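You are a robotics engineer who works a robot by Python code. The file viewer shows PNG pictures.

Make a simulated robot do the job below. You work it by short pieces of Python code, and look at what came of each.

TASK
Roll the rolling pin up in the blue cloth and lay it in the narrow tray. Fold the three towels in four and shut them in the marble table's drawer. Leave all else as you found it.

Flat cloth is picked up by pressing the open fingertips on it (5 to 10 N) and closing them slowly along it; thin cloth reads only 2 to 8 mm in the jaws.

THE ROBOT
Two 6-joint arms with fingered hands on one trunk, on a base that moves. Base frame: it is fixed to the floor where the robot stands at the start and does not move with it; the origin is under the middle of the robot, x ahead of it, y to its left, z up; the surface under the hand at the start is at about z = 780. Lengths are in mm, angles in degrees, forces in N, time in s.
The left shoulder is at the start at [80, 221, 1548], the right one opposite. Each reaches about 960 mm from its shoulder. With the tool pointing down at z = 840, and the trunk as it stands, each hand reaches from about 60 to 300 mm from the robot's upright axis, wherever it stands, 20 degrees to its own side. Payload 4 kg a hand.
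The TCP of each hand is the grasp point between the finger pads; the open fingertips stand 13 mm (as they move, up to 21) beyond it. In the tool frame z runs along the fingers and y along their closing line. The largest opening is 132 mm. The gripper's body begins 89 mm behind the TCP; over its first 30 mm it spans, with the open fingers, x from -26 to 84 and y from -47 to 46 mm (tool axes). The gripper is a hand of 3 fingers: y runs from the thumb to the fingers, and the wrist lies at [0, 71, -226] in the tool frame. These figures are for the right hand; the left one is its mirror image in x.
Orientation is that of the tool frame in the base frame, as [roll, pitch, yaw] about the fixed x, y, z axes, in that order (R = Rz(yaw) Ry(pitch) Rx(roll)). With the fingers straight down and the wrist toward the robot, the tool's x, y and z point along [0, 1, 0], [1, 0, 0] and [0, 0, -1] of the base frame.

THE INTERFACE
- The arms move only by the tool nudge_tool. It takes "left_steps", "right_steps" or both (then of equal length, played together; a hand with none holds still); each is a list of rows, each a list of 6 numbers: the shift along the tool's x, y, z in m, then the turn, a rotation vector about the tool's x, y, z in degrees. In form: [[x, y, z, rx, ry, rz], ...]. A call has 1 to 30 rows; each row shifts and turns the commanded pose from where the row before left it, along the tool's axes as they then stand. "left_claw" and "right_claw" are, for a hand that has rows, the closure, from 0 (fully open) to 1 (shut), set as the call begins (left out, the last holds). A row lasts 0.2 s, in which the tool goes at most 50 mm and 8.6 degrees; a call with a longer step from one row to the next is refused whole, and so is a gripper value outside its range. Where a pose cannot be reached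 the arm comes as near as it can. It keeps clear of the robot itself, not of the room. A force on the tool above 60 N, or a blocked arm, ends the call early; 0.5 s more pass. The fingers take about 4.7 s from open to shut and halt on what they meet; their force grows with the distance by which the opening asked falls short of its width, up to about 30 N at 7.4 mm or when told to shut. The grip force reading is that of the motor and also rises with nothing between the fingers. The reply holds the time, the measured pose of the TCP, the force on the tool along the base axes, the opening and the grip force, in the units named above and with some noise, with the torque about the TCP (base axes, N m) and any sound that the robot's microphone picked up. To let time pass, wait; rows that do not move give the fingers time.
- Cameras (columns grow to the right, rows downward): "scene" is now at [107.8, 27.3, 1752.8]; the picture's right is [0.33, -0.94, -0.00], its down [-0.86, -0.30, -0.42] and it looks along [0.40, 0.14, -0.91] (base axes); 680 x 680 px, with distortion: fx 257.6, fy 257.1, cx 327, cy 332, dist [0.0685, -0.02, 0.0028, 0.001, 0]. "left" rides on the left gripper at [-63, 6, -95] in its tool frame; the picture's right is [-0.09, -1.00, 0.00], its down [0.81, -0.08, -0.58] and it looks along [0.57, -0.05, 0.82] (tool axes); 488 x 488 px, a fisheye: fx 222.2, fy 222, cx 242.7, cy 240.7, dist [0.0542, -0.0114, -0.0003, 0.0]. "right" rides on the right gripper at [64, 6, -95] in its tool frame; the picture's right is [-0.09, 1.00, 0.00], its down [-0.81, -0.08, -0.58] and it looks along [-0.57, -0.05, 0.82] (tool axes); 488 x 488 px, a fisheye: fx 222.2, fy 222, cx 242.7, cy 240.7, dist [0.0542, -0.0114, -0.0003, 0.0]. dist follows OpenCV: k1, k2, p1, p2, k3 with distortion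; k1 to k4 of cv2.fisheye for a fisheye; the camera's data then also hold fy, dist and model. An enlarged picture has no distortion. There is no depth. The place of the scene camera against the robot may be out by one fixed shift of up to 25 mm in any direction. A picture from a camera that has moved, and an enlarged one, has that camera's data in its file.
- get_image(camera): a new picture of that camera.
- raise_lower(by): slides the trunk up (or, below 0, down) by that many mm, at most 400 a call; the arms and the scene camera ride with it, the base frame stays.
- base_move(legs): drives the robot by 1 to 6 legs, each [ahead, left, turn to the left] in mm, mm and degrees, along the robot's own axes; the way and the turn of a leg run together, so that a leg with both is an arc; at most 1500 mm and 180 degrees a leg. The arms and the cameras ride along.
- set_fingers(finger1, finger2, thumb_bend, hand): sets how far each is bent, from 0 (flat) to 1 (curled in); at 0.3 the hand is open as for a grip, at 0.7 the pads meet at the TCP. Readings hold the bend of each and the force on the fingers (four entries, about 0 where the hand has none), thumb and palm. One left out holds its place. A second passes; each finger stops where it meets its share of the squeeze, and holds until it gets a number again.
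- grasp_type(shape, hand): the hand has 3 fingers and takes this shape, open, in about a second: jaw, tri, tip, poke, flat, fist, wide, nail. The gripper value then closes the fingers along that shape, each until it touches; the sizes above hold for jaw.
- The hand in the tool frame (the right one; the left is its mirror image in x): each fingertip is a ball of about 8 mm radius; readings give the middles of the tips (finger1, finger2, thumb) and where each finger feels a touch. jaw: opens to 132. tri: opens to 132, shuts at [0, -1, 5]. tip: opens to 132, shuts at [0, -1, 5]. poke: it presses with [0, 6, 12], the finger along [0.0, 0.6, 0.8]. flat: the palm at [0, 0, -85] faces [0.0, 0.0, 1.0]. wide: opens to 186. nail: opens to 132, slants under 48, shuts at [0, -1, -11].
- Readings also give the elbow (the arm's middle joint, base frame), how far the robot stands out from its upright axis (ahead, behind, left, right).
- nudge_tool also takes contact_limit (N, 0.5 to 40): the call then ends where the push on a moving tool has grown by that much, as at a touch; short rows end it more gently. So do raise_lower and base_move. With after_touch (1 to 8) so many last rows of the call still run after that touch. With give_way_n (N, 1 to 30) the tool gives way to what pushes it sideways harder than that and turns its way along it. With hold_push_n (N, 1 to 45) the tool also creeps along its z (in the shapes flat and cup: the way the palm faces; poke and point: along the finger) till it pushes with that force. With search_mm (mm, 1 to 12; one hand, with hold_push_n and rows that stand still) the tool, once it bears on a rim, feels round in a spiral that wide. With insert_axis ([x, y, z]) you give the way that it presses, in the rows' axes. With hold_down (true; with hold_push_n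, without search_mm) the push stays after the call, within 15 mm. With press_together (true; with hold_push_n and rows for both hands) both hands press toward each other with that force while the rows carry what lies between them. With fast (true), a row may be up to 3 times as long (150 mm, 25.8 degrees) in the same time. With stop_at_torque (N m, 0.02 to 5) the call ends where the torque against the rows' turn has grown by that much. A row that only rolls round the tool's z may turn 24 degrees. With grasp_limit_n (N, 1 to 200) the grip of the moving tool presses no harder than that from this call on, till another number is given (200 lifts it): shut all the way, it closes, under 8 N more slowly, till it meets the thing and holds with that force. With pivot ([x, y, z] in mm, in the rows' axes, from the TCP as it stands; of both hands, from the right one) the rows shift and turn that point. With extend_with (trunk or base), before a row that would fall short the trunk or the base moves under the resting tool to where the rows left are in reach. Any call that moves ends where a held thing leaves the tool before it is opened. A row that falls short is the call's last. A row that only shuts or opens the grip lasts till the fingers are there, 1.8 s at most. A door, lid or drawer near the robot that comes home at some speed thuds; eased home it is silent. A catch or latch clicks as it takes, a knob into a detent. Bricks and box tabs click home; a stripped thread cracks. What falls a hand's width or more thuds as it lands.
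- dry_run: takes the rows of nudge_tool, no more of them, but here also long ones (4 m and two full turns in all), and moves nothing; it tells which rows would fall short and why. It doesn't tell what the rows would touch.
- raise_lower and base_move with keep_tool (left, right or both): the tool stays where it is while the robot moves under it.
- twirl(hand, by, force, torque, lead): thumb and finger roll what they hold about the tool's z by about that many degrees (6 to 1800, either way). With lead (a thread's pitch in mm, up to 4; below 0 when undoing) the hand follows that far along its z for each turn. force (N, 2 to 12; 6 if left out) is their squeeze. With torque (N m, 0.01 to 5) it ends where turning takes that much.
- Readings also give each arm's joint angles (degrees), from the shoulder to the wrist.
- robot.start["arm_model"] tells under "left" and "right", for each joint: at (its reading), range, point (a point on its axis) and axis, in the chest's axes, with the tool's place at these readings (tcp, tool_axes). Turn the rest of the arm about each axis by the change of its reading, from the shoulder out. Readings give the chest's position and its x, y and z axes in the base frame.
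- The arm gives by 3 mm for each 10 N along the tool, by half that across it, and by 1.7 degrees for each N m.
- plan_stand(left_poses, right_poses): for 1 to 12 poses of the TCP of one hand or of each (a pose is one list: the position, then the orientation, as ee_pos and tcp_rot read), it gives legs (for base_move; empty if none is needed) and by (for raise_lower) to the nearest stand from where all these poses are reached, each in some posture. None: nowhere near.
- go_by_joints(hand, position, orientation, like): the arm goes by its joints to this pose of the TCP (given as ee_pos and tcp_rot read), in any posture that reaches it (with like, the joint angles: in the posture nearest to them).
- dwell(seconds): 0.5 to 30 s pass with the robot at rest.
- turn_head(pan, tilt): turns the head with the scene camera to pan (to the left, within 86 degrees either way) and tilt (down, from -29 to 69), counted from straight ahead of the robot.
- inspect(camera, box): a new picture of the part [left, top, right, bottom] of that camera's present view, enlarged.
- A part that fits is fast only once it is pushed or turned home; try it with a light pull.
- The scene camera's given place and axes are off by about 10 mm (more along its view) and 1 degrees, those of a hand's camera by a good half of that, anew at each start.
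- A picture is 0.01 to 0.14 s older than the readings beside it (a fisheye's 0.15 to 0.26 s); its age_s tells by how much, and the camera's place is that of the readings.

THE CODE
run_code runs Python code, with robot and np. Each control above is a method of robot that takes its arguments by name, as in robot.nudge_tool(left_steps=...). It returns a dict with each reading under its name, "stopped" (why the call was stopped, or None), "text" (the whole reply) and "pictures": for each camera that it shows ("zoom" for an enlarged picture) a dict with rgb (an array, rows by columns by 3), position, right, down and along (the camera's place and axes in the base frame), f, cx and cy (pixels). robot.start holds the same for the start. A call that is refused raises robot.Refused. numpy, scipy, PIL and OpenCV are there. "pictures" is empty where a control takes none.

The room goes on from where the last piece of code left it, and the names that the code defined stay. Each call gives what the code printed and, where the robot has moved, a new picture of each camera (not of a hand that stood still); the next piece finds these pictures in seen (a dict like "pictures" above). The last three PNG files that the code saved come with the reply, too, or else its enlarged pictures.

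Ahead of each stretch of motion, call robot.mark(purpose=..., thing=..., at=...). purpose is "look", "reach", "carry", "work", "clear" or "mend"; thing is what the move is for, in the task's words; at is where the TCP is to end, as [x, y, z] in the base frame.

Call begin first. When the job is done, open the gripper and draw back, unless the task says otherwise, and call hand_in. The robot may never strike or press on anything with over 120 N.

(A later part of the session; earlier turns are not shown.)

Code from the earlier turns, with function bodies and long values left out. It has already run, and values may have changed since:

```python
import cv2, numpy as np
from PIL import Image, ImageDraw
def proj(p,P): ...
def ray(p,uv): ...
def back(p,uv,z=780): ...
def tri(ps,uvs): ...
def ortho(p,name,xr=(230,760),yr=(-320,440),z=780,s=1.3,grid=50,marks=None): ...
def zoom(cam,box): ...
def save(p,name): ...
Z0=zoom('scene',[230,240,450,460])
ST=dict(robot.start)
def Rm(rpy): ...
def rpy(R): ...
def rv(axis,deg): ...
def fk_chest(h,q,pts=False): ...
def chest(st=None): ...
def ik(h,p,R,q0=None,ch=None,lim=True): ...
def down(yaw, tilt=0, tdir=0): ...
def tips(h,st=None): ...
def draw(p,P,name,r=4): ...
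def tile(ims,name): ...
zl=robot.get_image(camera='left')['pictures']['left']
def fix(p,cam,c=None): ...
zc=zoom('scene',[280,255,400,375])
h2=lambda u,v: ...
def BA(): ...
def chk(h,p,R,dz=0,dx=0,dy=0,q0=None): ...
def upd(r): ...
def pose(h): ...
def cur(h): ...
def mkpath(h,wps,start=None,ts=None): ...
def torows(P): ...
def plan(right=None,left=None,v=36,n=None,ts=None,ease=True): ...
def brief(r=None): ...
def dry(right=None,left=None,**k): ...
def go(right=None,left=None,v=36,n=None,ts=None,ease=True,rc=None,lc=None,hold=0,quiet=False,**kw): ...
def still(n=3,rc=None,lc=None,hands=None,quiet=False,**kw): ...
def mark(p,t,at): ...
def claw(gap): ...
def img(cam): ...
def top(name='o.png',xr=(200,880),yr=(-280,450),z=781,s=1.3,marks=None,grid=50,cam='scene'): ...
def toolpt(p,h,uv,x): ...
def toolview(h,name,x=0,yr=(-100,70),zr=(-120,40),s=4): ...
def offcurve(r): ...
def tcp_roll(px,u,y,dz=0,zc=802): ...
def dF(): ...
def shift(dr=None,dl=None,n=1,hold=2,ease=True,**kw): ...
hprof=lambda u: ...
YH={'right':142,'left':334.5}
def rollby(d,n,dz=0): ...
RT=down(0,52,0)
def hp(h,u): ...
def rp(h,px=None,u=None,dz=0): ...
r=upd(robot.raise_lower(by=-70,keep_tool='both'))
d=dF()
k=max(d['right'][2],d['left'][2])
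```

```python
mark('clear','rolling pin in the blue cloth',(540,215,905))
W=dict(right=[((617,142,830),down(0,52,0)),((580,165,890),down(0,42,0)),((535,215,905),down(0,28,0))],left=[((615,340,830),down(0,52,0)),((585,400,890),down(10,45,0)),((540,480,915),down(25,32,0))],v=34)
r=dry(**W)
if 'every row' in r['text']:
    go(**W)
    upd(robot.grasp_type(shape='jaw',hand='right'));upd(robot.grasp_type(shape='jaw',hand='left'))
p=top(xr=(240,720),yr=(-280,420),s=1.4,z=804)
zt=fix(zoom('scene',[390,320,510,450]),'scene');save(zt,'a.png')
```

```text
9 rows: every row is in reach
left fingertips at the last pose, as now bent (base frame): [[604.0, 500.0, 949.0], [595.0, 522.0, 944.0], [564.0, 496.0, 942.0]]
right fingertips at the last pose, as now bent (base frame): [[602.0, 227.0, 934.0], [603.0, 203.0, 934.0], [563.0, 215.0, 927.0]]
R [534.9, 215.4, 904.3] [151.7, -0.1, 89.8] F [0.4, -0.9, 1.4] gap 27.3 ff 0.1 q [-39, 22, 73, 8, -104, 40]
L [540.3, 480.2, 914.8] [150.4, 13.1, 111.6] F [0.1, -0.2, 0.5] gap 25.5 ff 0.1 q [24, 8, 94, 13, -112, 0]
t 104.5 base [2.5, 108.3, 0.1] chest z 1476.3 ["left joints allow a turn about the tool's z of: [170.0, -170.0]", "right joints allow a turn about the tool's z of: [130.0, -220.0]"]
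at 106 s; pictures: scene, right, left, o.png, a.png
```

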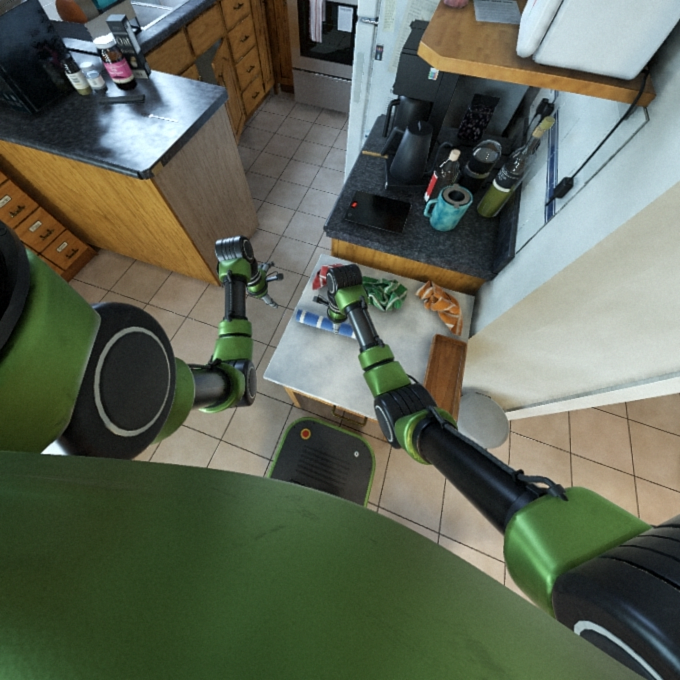

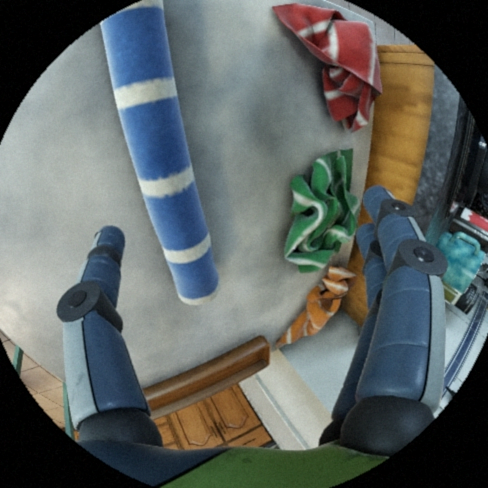

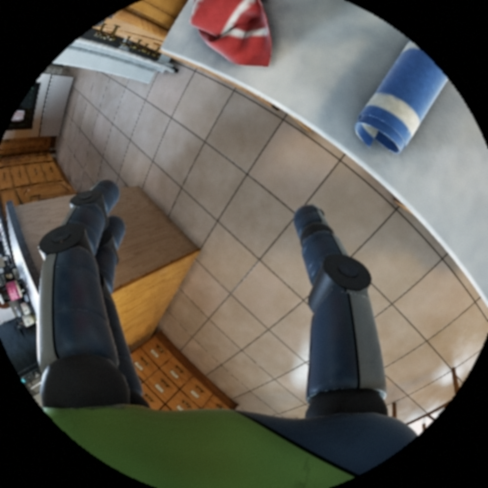

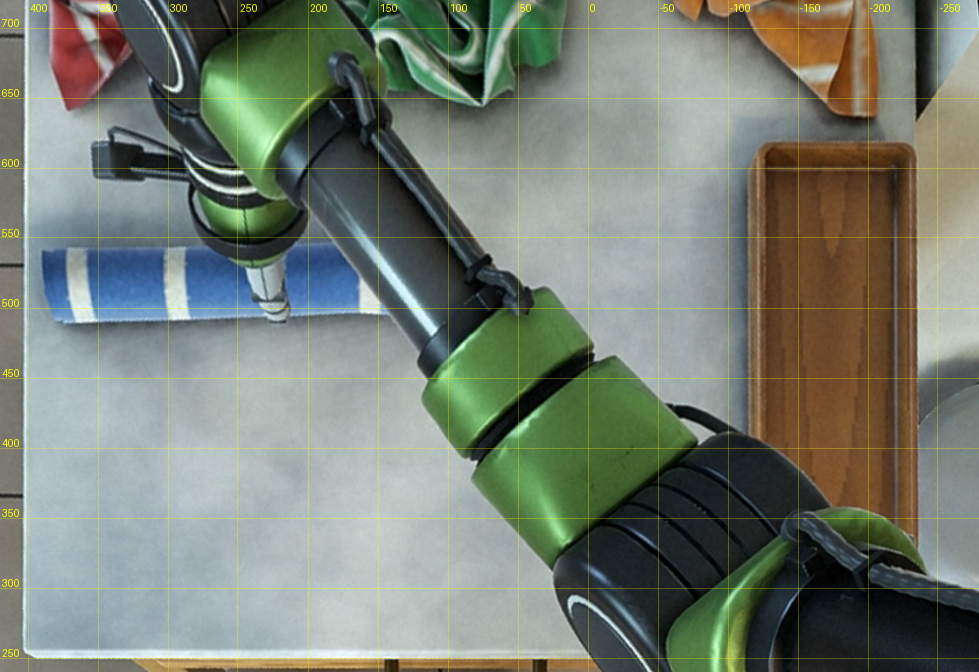

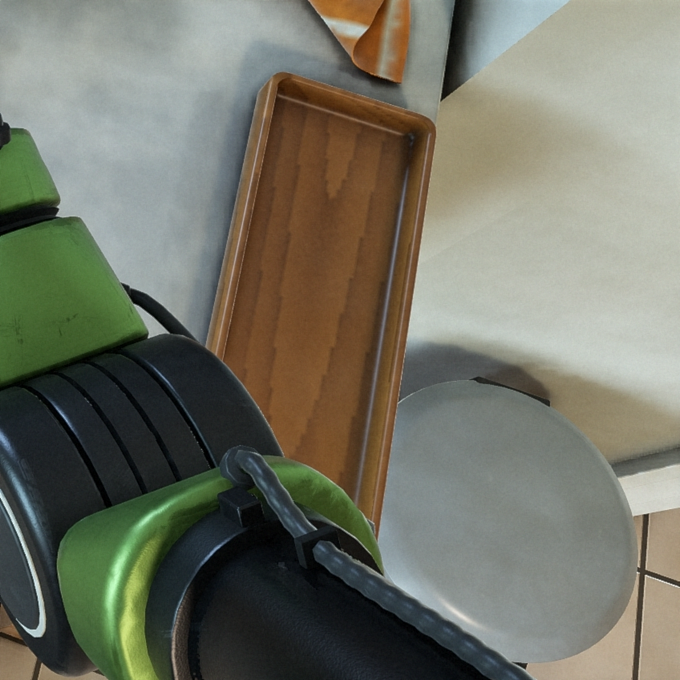

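```python
save(zoom('left',[335,75,435,175]),'a.png')
pr=fix(img('right'),'right');ortho(pr,'b.png',xr=(440,620),yr=(40,420),z=803,s=2.5,grid=20)
ortho(fix(Z0,'scene'),'c.png',xr=(250,650),yr=(-270,-70),z=810,s=2,grid=20)
```

```text
at 106 s; pictures: a.png, b.png, c.png
```

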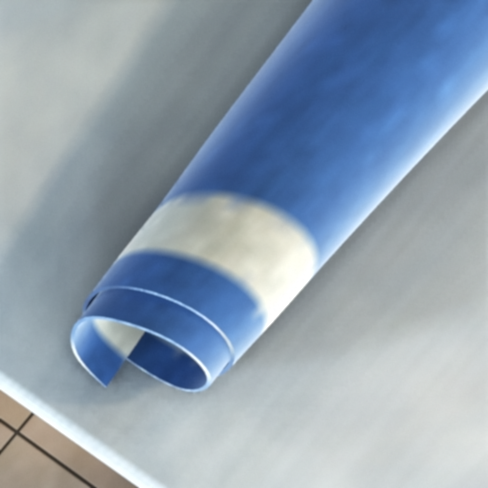

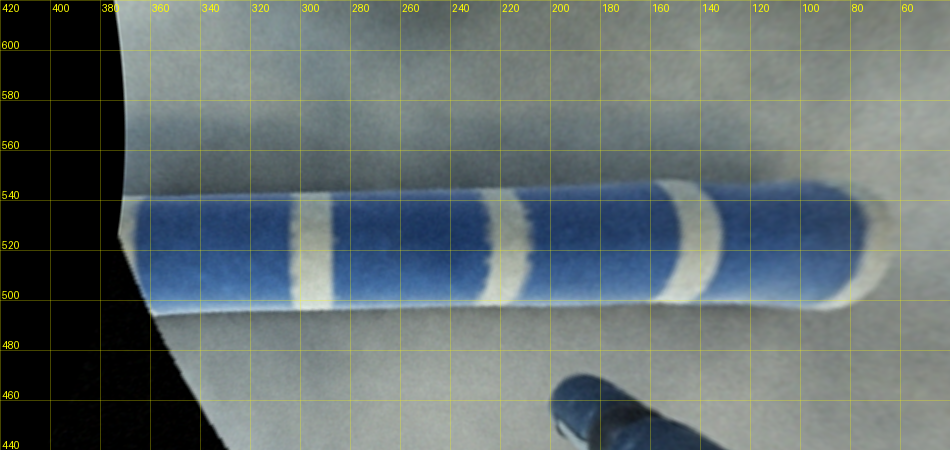

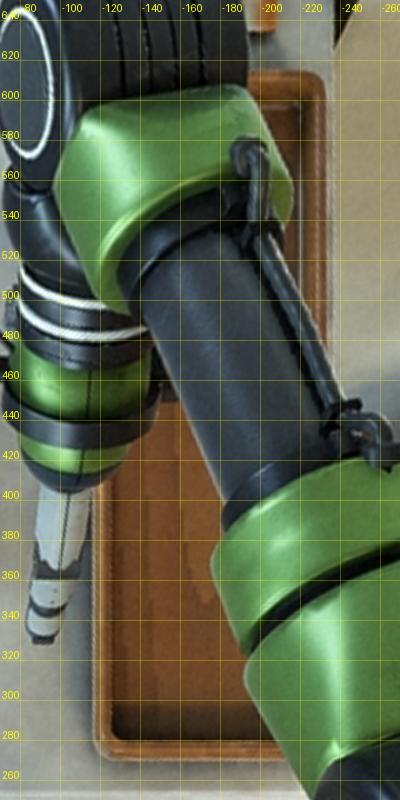

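```python
for t in (8,12,16): print(t,chk('right',(519,237,804),down(1.3,t,1.3)))
print(chk('right',(443,-176,810),down(-90,0,0)),chk('right',(443,-150,850),down(-90,8,-90)))
RG=down(1.3,13,1.3)
W=dict(right=[((516,234,850),down(1.3,16,1.3)),((518.5,237,805),RG)],v=18)
r=dry(**W)
if 'every row' in r['text']:
    mark('reach','rolling pin in the blue cloth',(518.5,237,805))
    go(right=[((520,230,868),down(1.3,19,1.3))],n=8,rc=claw(72),quiet=True)
    go(right=[((515,236,830),down(1.3,14,1.3)),((518.5,237,805),RG)],v=16)
```

```text
8 (array([-36.1,  47.4,   0. ,  12.2,  17.7, -85.4,  29.3]), 13.629881076650296)
12 (array([-37. ,  47.1,   0. ,  12.1,  16.1, -82.4,  30.4]), 3.8056099882789507)
16 (array([-38. ,  39.2,   0. ,  27.6,  14.2, -86.5,  33.5]), 3.1560336600750684e-09)
(array([ 20.5,   1.8,   0. ,  83.2,  37.6, -99. ,  71. ]), 4.367756344160146e-12) (array([ 12. ,  -1.6,   0. ,  95. ,  31.7, -99.2,  81.7]), 8.414467174944221e-11)
9 rows: every row is in reach
right fingertips at the last pose, as now bent (base frame): [[591.0, 250.0, 816.0], [592.0, 226.0, 816.0], [446.0, 234.0, 785.0]]
R [518.0, 236.3, 804.8] [167.2, 0.2, 91.4] F [0.1, -0.3, 0.5] gap 71.8 ff 0.1 q [-37, 42, 22, 16, -87, 32]
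L [539.8, 479.8, 914.7] [150.4, 13.0, 111.7] F [0.2, -0.2, 0.6] gap 131.6 ff 0.1 q [24, 8, 94, 13, -112, 0]
t 111.9 base [2.6, 108.3, 0.1] chest z 1475.5 ["right joints allow a turn about the tool's z of: [130.0, 0.0]"]
at 112 s; pictures: scene, right
```

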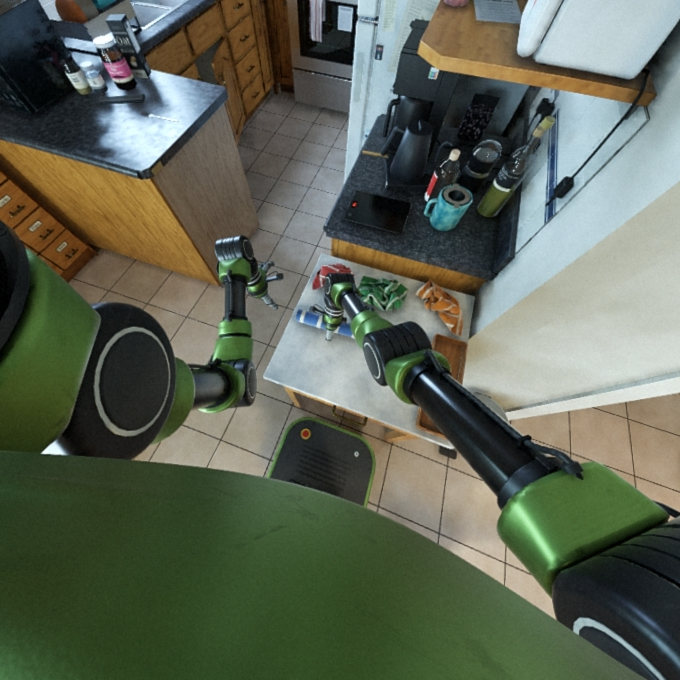

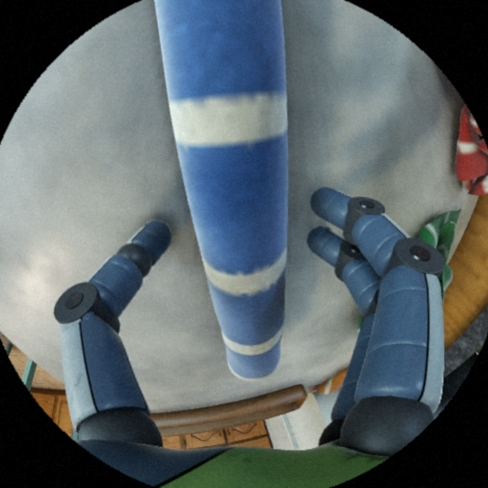

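```python
go(right=[((518.5,237,802.5),RG)],n=4,hold=5,rc=1.0,grasp_limit_n=20)
print(ST['right_fingertips'],ST['right_finger forces'])
mark('carry','rolling pin in the blue cloth',(512,228,850))
go(right=[((518,237,820),RG),((512,228,850),down(-3,12,-3))],v=14)
save(zoom('right',[130,170,370,410]),'a.png')
```

```text
R [519.3, 237.9, 804.1] [167.1, 0.2, 91.4] F [-0.2, -1.6, 5.4] gap 38.8 ff 19.7 q [-38, 44, 18, 16, -85, 32]
L [539.7, 479.8, 914.7] [150.4, 13.0, 111.7] F [0.2, -0.4, 0.8] gap 131.6 ff 0.1 q [24, 8, 94, 13, -112, 0]
t 115.5 base [2.6, 108.3, 0.1] chest z 1475.5 ["right joints allow a turn about the tool's z of: [130.0, 0.0]"]
[[12.0, 27.4, 5.9], [-12.2, 29.0, 6.0], [-0.8, -26.3, 2.9]] [0.1, 0.1, 0.1, 0.0, 0.2, 0.0]
R [510.5, 226.9, 847.6] [168.0, 0.1, 86.8] F [0.8, -0.3, -2.0] gap 37.4 ff 19.9 q [-37, 32, 49, 18, -102, 40]
L [540.0, 480.0, 914.5] [150.4, 13.0, 111.7] F [0.3, 0.4, 0.7] gap 131.6 ff 0.2 q [24, 8, 94, 13, -112, 0]
t 117.5 base [2.5, 108.3, 0.1] chest z 1475.5 ["right joints allow a turn about the tool's z of: [130.0, -220.0]"]
at 118 s; pictures: scene, right, a.png
```

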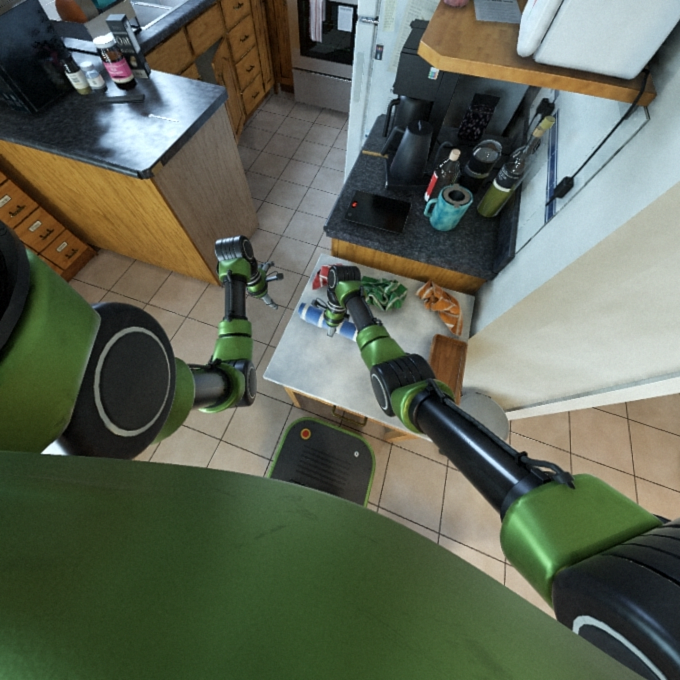

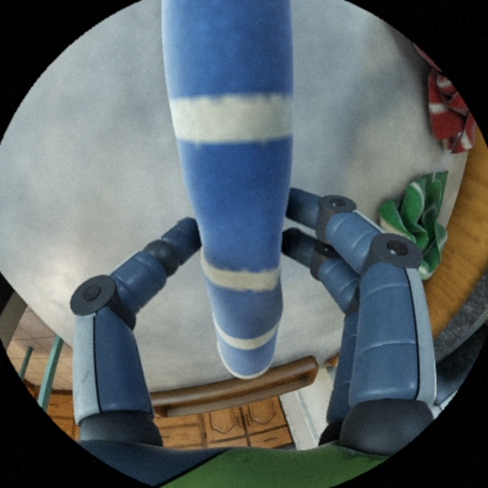

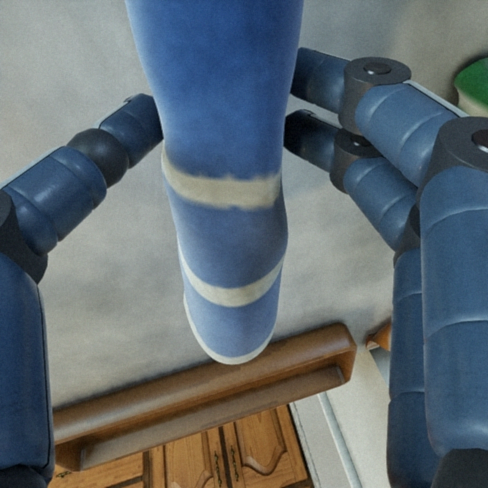

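```python
save(zoom('left',[330,60,480,210]),'a.png')
mark('carry','rolling pin in the blue cloth',(443,-160,838))
W=dict(right=[((470,60,872),down(-45,10,-45)),((444,-130,866),down(-86,8,-86)),((443,-156,842),down(-90,7,-90))],v=32)
r=dry(**W)
if 'every row' in r['text']: go(**W)
p=top(xr=(240,660),yr=(-280,-40),s=2,z=835,grid=20)
pr=fix(img('right'),'right')
```

```text
18 rows: every row is in reach
right fingertips at the last pose, as now bent (base frame): [[456.0, -184.0, 837.0], [432.0, -183.0, 837.0], [444.0, -130.0, 834.0]]
R [444.3, -155.3, 839.6] [173.6, -0.2, 0.2] F [-0.7, -0.1, -1.8] gap 37.4 ff 20.4 q [14, -1, 93, 33, -99, 79]
L [539.9, 479.1, 914.9] [150.4, 12.9, 111.7] F [0.0, 0.3, 0.7] gap 131.6 ff 0.1 q [24, 8, 94, 13, -112, 0]
t 126.3 base [2.6, 108.3, 0.1] chest z 1475.5 ["right joints allow a turn about the tool's z of: [80.0, -30.0]"]
at 127 s; pictures: scene, right, a.png, o.png
```

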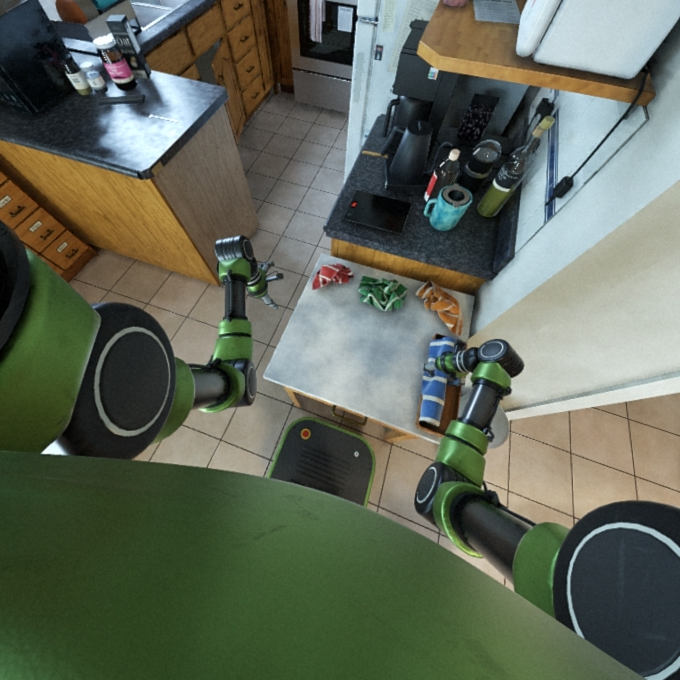

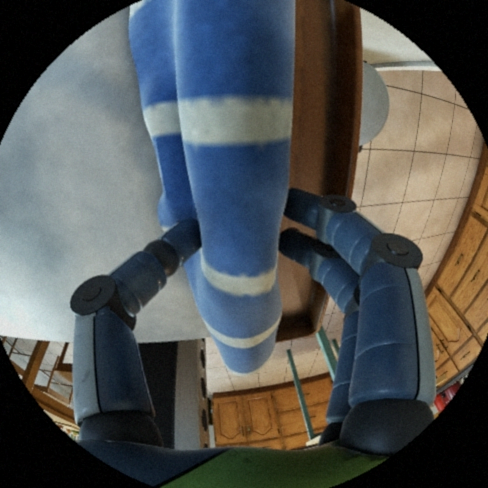

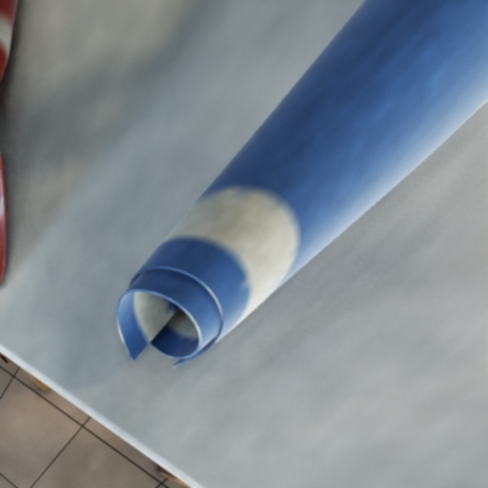

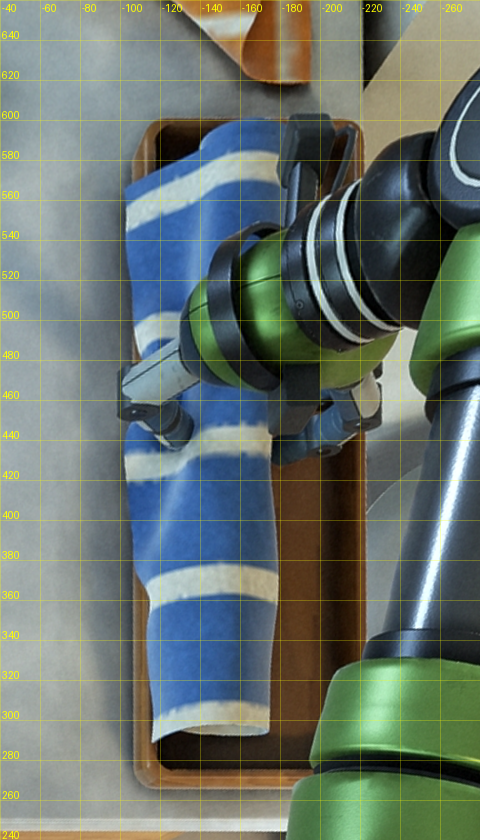

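```python
mark('carry','rolling pin in the blue cloth',(442,-200,842))
RP=down(-90,12,-90)
go(right=[((442,-182,860),down(-90,10,-90)),((442,-201,858),RP),((442,-201,842),RP)],v=14)
p=top(xr=(240,660),yr=(-280,-40),s=2,z=810,grid=20)
```

```text
R [441.7, -201.2, 843.0] [167.8, 0.1, -0.2] F [-0.6, -0.2, -1.6] gap 37.4 ff 20.1 q [17, -1, 94, 27, -100, 76]
L [539.9, 479.1, 914.9] [150.4, 12.9, 111.7] F [0.1, 0.4, 0.8] gap 131.6 ff 0.1 q [24, 8, 94, 13, -112, 0]
t 128.4 base [2.6, 108.3, 0.1] chest z 1475.5 ["right joints allow a turn about the tool's z of: [90.0, -30.0]"]
at 129 s; pictures: scene, right, o.png
```

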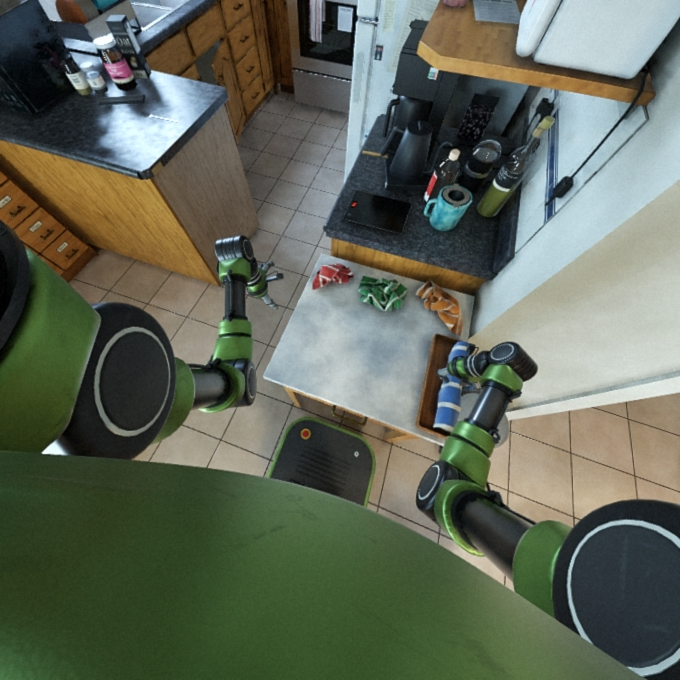

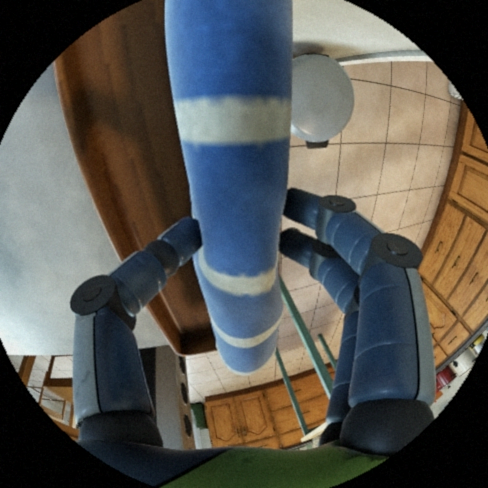

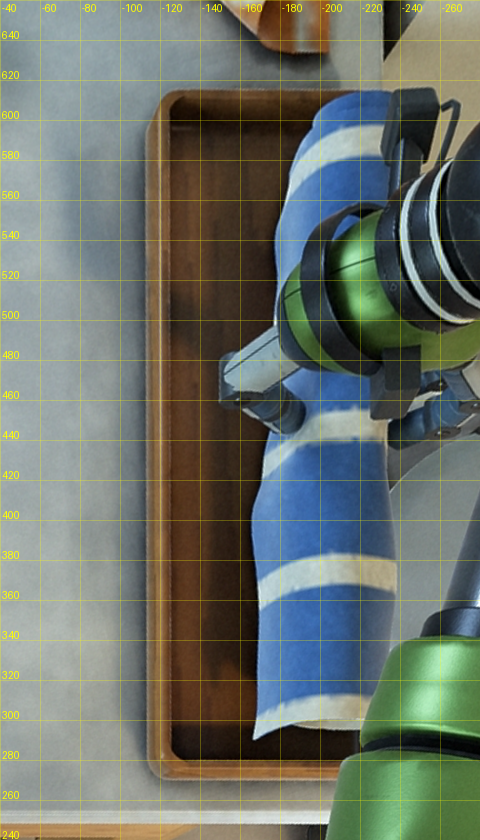

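```python
mark('carry','rolling pin in the blue cloth',(444,-172,808))
go(right=[((444,-199,830),RP),((444,-185,819),RP),((444,-172,813),RP)],v=8,quiet=True)
go(right=[((444,-171,802),RP)],n=5,ease=False,contact_limit=3)
p=top(xr=(240,660),yr=(-280,-40),s=2,z=810,grid=20)
```

```text
right off by [ 0.7 -0.7 13.4]
STOPPED stopped in row 3 (right hand): the force on the tool changed by as much as was asked; the commanded pose now lies on the row's line, as far along as the tool got
R [444.7, -171.7, 815.4] [167.7, -0.1, 0.0] F [-0.8, -1.0, 1.3] gap 38.1 ff 20.1 q [13, -1, 90, 27, -94, 78]
L [540.1, 479.3, 914.9] [150.4, 12.9, 111.7] F [0.4, 0.2, 0.8] gap 131.6 ff 0.1 q [24, 8, 94, 13, -112, 0]
t 133.2 base [2.6, 108.3, 0.1] chest z 1475.4 ["right joints allow a turn about the tool's z of: [80.0, -40.0]", "stopped in row 3 (right hand): the force on the tool changed by as much as was asked; the commanded pose now lies on the row's line, as far along as the tool got"]
at 134 s; pictures: scene, right, o.png
```

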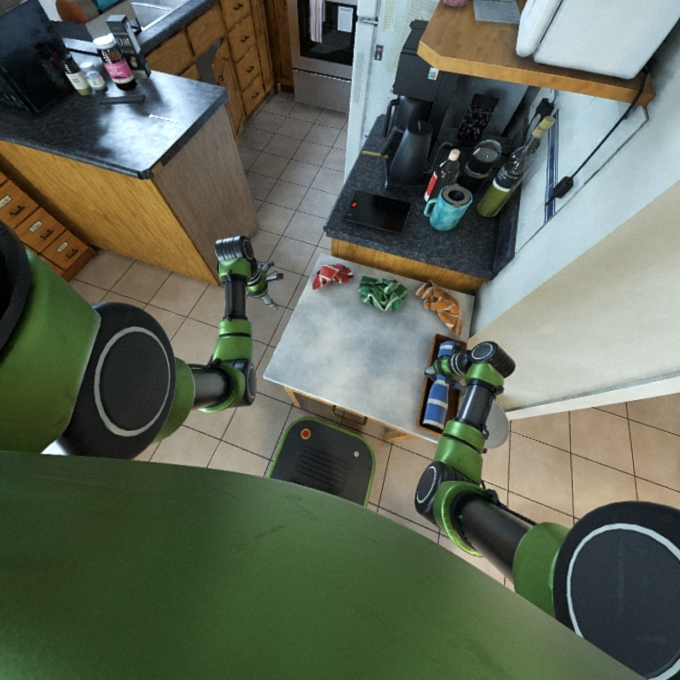

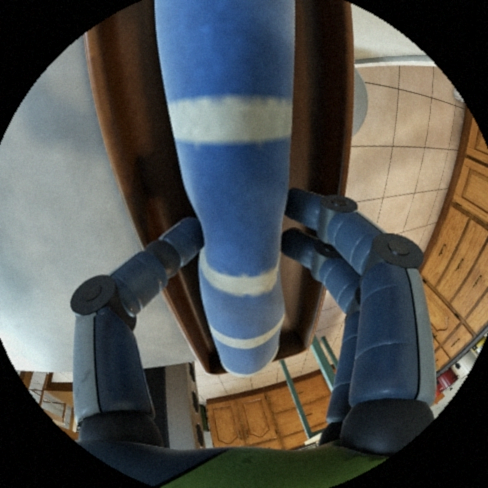

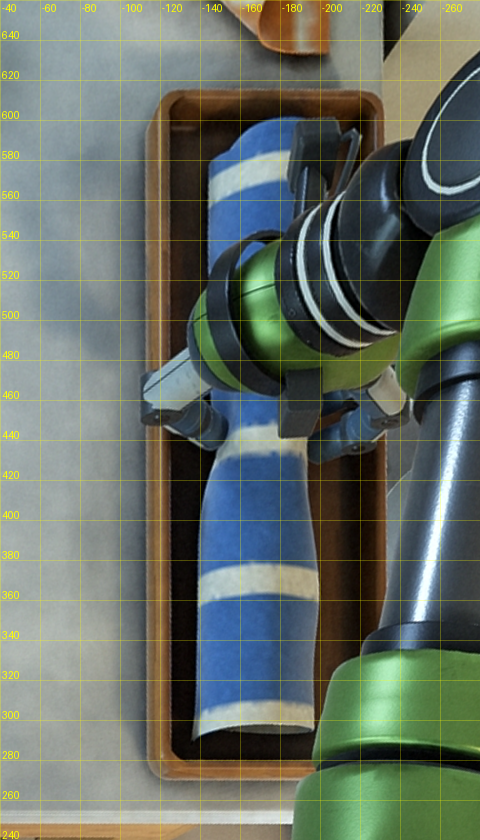

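```python
mark('clear','rolling pin in the blue cloth',(450,-165,890))
still(3,rc=claw(54),grasp_limit_n=200)
go(right=[((444.5,-171,822),RP),((444.5,-170,838),RP)],n=3,ease=False,rc=claw(66),quiet=True)
go(right=[((446,-168,870),RP),((470,-140,915),down(-70,18,-50))],v=28)
p=top(xr=(240,880),yr=(-280,420),s=1.4,z=790)
```

```text
R [444.5, -172.4, 814.7] [168.3, 0.1, 0.1] F [-0.5, -2.7, 1.8] gap 54.2 ff 0.1 q [13, -1, 89, 28, -94, 78]
L [539.8, 478.9, 915.1] [150.3, 12.9, 111.7] F [-0.1, 0.6, 1.2] gap 131.6 ff 0.0 q [24, 8, 94, 13, -112, 0]
t 136.1 base [2.6, 108.3, 0.1] chest z 1475.5 ["right joints allow a turn about the tool's z of: [80.0, -40.0]"]
R [470.3, -139.9, 914.9] [162.9, -6.0, 20.9] F [-0.2, -1.0, 1.1] gap 66.1 ff 0.0 q [6, -2, 107, 24, -109, 69]
L [539.8, 479.3, 914.9] [150.4, 13.0, 111.7] F [-0.2, 0.1, 0.8] gap 131.6 ff 0.1 q [24, 8, 94, 13, -112, 0]
t 139.6 base [2.6, 108.3, 0.1] chest z 1475.5 ["right joints allow a turn about the tool's z of: [100.0, -10.0]"]
at 140 s; pictures: scene, right, o.png
```

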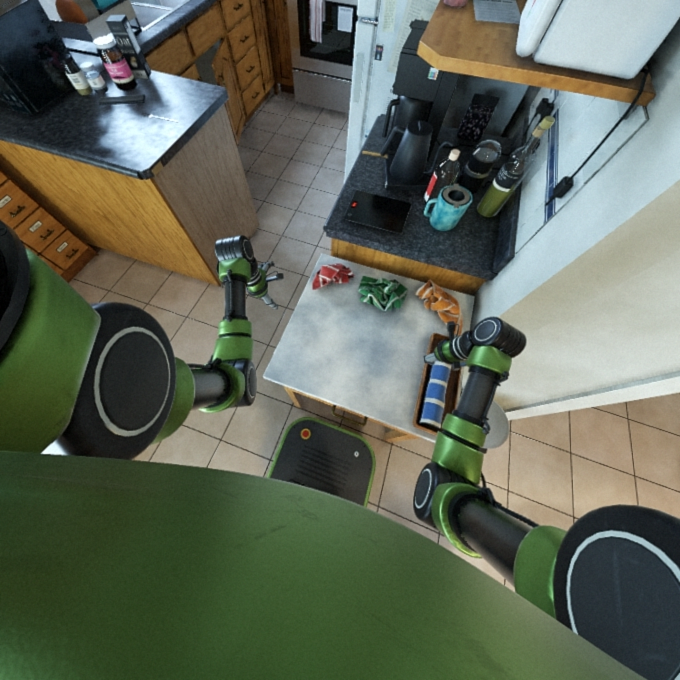

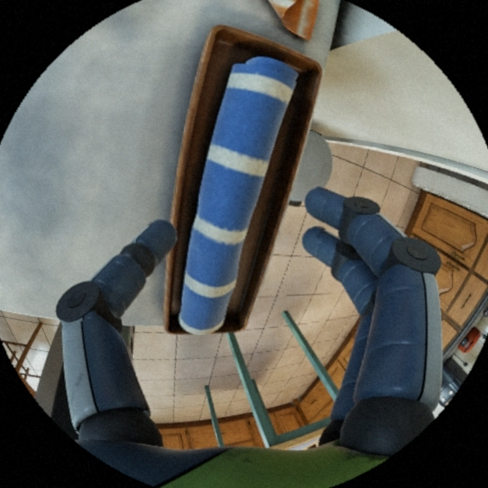

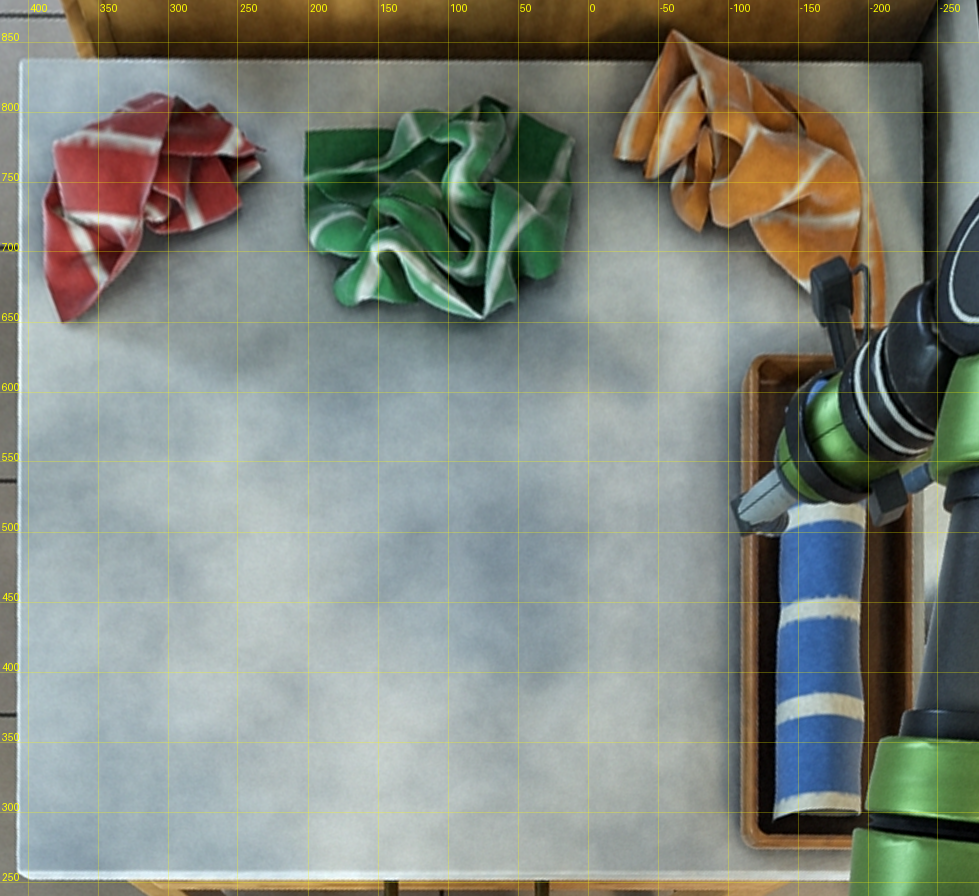

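```python
zR=fix(zoom('scene',[305,250,365,310]),'scene');zG=fix(zoom('scene',[350,262,414,326]),'scene');zO=fix(zoom('scene',[405,272,475,342]),'scene')
for z,n in((zR,'a.png'),(zG,'b.png'),(zO,'c.png')): Image.fromarray(z['rgb']).resize((1020,1020),Image.LANCZOS).save(n)
```

```text
at 140 s; pictures: a.png, b.png, c.png
```

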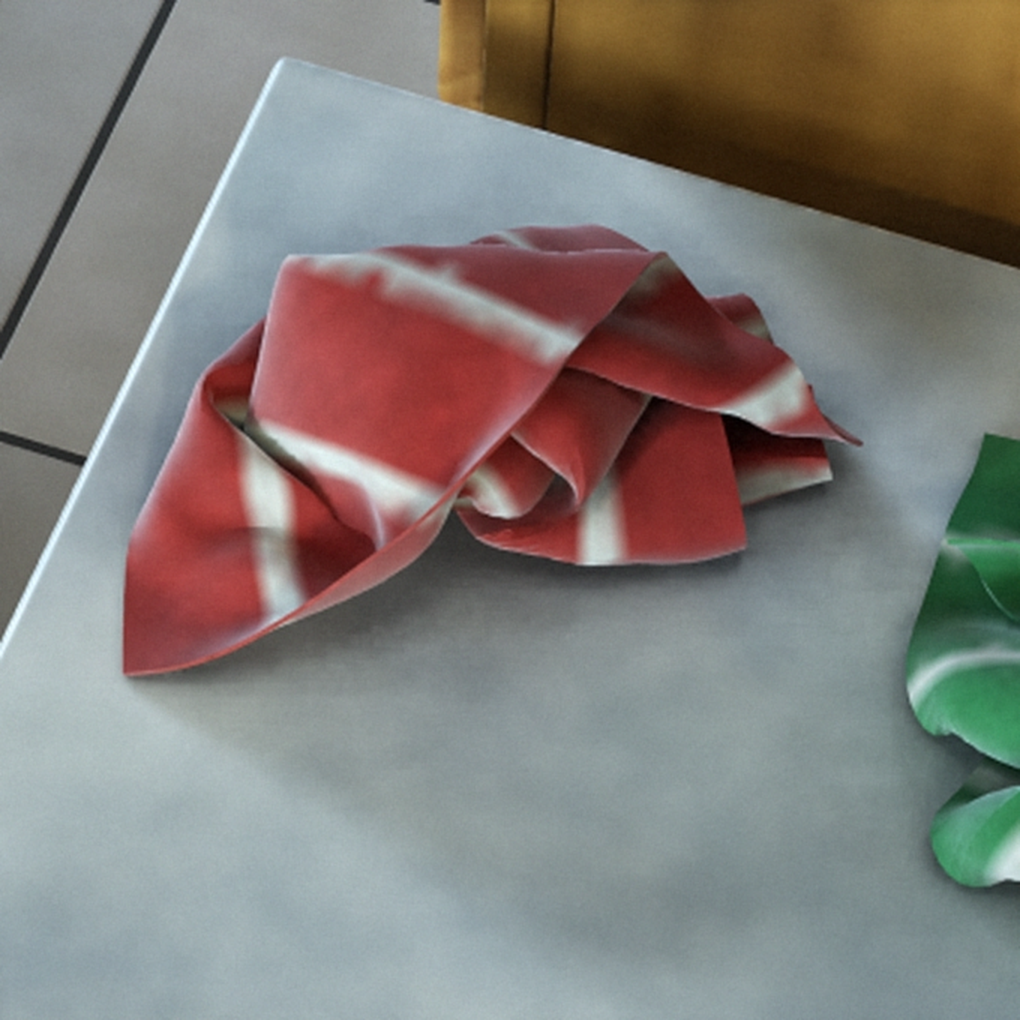

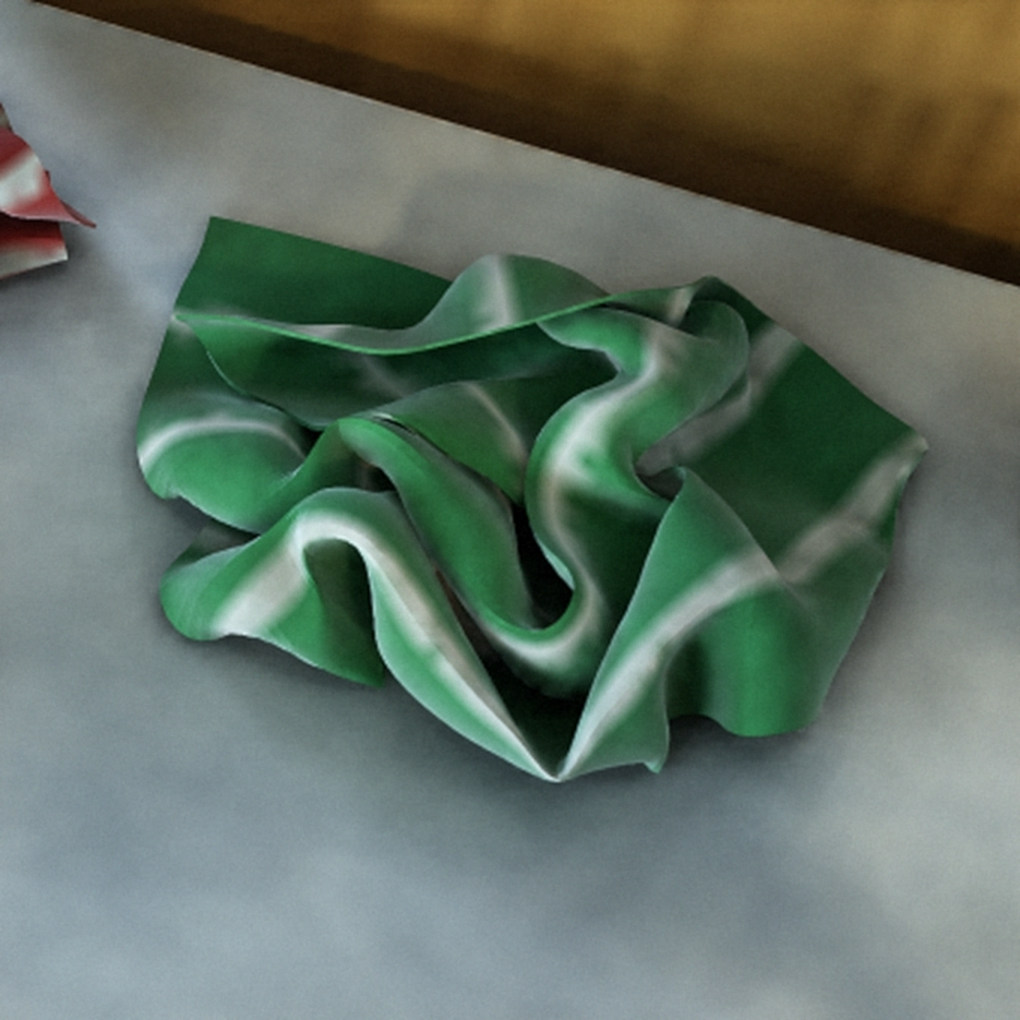

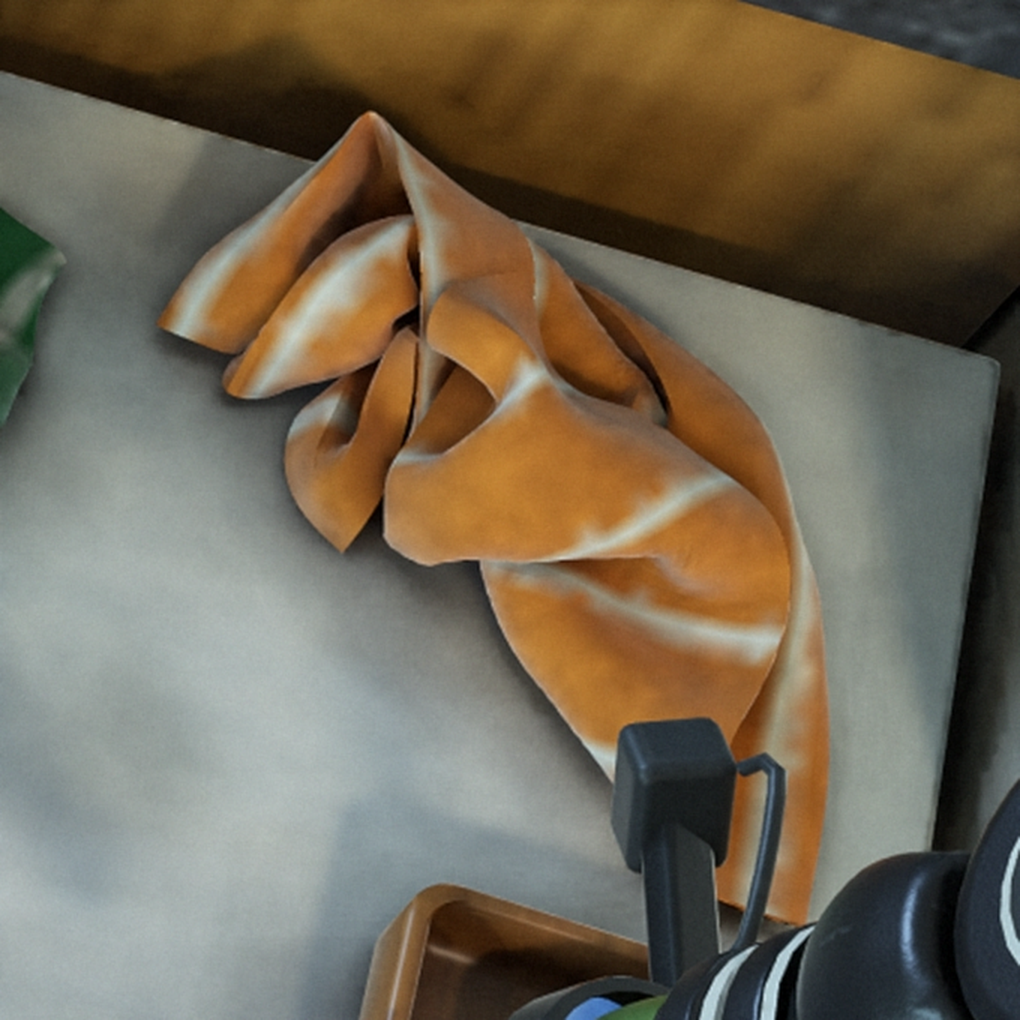

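```python
k=680/1020
zL=fix(zoom('left',[170,0,330,160]),'left');save(zL,'a.png')
print('P',tri([zR,fix(zl,'left')],[(125*k,675*k),h2(239,329)]))
zc_=fix(zc,'scene')
for n,a,b in[('P',(125,675),(68,210)),('Q',(862,443),(287,138)),('R',(745,548),(250,172)),('S',(830,478),(278,149))]:
    print(n,tri([zR,zc_],[np.array(a)*k,b]),back(zR,np.array(a)*k,782))
for n,a,b in[('A',(212,218),(328,135)),('B',(928,447),(561,212)),('C',(175,317),(313,168))]:
    print(n,tri([zG,zc_],[np.array(a)*k,b]),back(zG,np.array(a)*k,782))
zb2=fix(zoom('scene',[255,375,415,535]),'scene');save(zb2,'b.png')
```

```text
P (array([664. , 382.1, 764.7]), [0.6, 0.6])
P (array([707.2, 402.4, 691.3]), [0.5, 0.5]) [[653.1 376.8 782. ]]
Q (array([769.3, 228.3, 794.3]), [0.1, 0.1]) [[778.6 229.9 782. ]]
R (array([732.7, 246.1, 790. ]), [0.6, 0.6]) [[739.  247.6 782. ]]
S (array([763.5, 233.7, 784.8]), [0.2, 0.2]) [[765.8 234.2 782. ]]
A (array([794.1, 202. , 778.1]), [0.0, 0.0]) [[791.2 201.7 782. ]]
B (array([785.3,   7.6, 781.1]), [0.5, 0.5]) [[785.2   7.9 782. ]]
C (array([754.8, 201.4, 786.1]), [0.0, 0.0]) [[757.7 201.8 782. ]]
at 140 s; pictures: a.png, b.png
```

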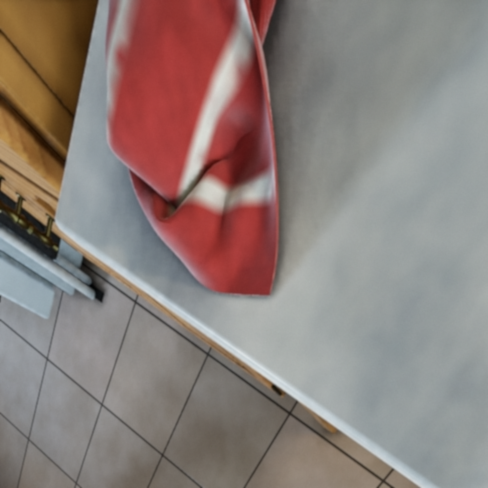

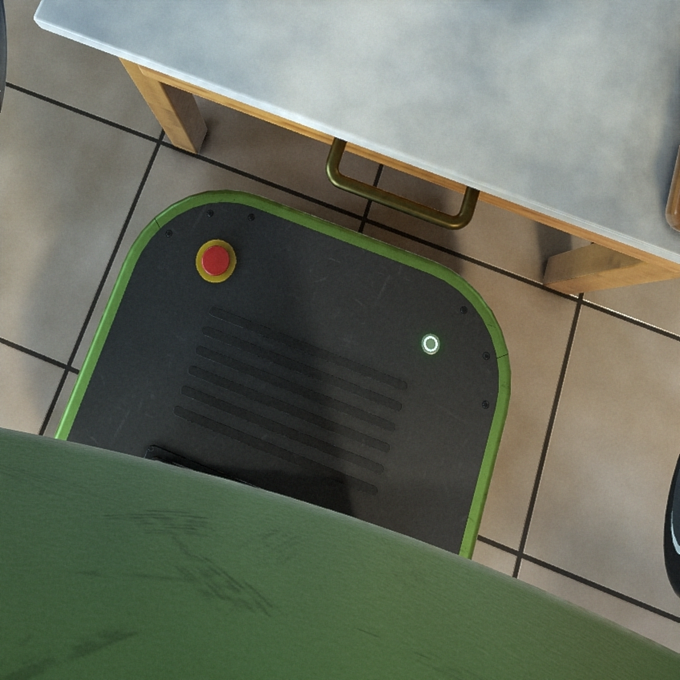

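```python
print('P',tri([zR,zL],[(125*k,675*k),(272,294)]),back(zL,(272,294),782))
print('P2',tri([zR,zL],[(128*k,555*k),(210,290)]))
print('hem stripe',tri([zR,zL],[(290*k,615*k),(275,190)]))
print('top',tri([zR,zL],[(287*k,257*k),(110,145)]))
print('table corner',tri([zR,zL],[(283*k,58*k),(55,228)]))
print('foot',back(zb2,[(150,452),(345,510)],266),'base',back(zb2,[(360,233),(100,325),(493,440)],266),'legs',back(zb2,[(198,153),(165,143),(545,287),(580,295)],0))
print('handle',back(zb2,[(340,142),(335,178),(455,222),(472,188)],720))
Image.fromarray(fix(img('left'),'left')['rgb']).resize((976,976)).save('a.png')
ortho(zL,'b.png',xr=(620,800),yr=(280,420),z=785,s=4,grid=20);ortho(zR,'c.png',xr=(620,840),yr=(200,420),z=785,s=4,grid=20)
```

```text
P (array([652.8, 376.9, 781.3]), [0.6, 0.6]) [[651.7 377.1 782. ]]
P2 (array([691. , 390.8, 779.3]), [3.2, 3.2])
hem stripe (array([674.7, 342.6, 790.9]), [2.1, 2.1])
top (array([751.5, 370.8, 825. ]), [0.0, 0.0])
table corner (array([852. , 410.8, 773. ]), [1.6, 1.6])
foot [[-61.8 239.4 266. ]
 [-40.7  16.8 266. ]] base [[ 235.3   92.7  266. ]
 [  37.5  344.8  266. ]
 [  79.  -117.3  266. ]] legs [[ 282.1  346.2    0. ]
 [ 278.8  397.3    0. ]
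 [ 278.3 -179.6    0. ]
 [ 284.8 -228.3    0. ]]
handle [[259.3 141.1 720. ]
 [230.5 135.5 720. ]
 [231.1  31.9 720. ]
 [261.4  26.3 720. ]]
at 140 s; pictures: a.png, b.png, c.png
```

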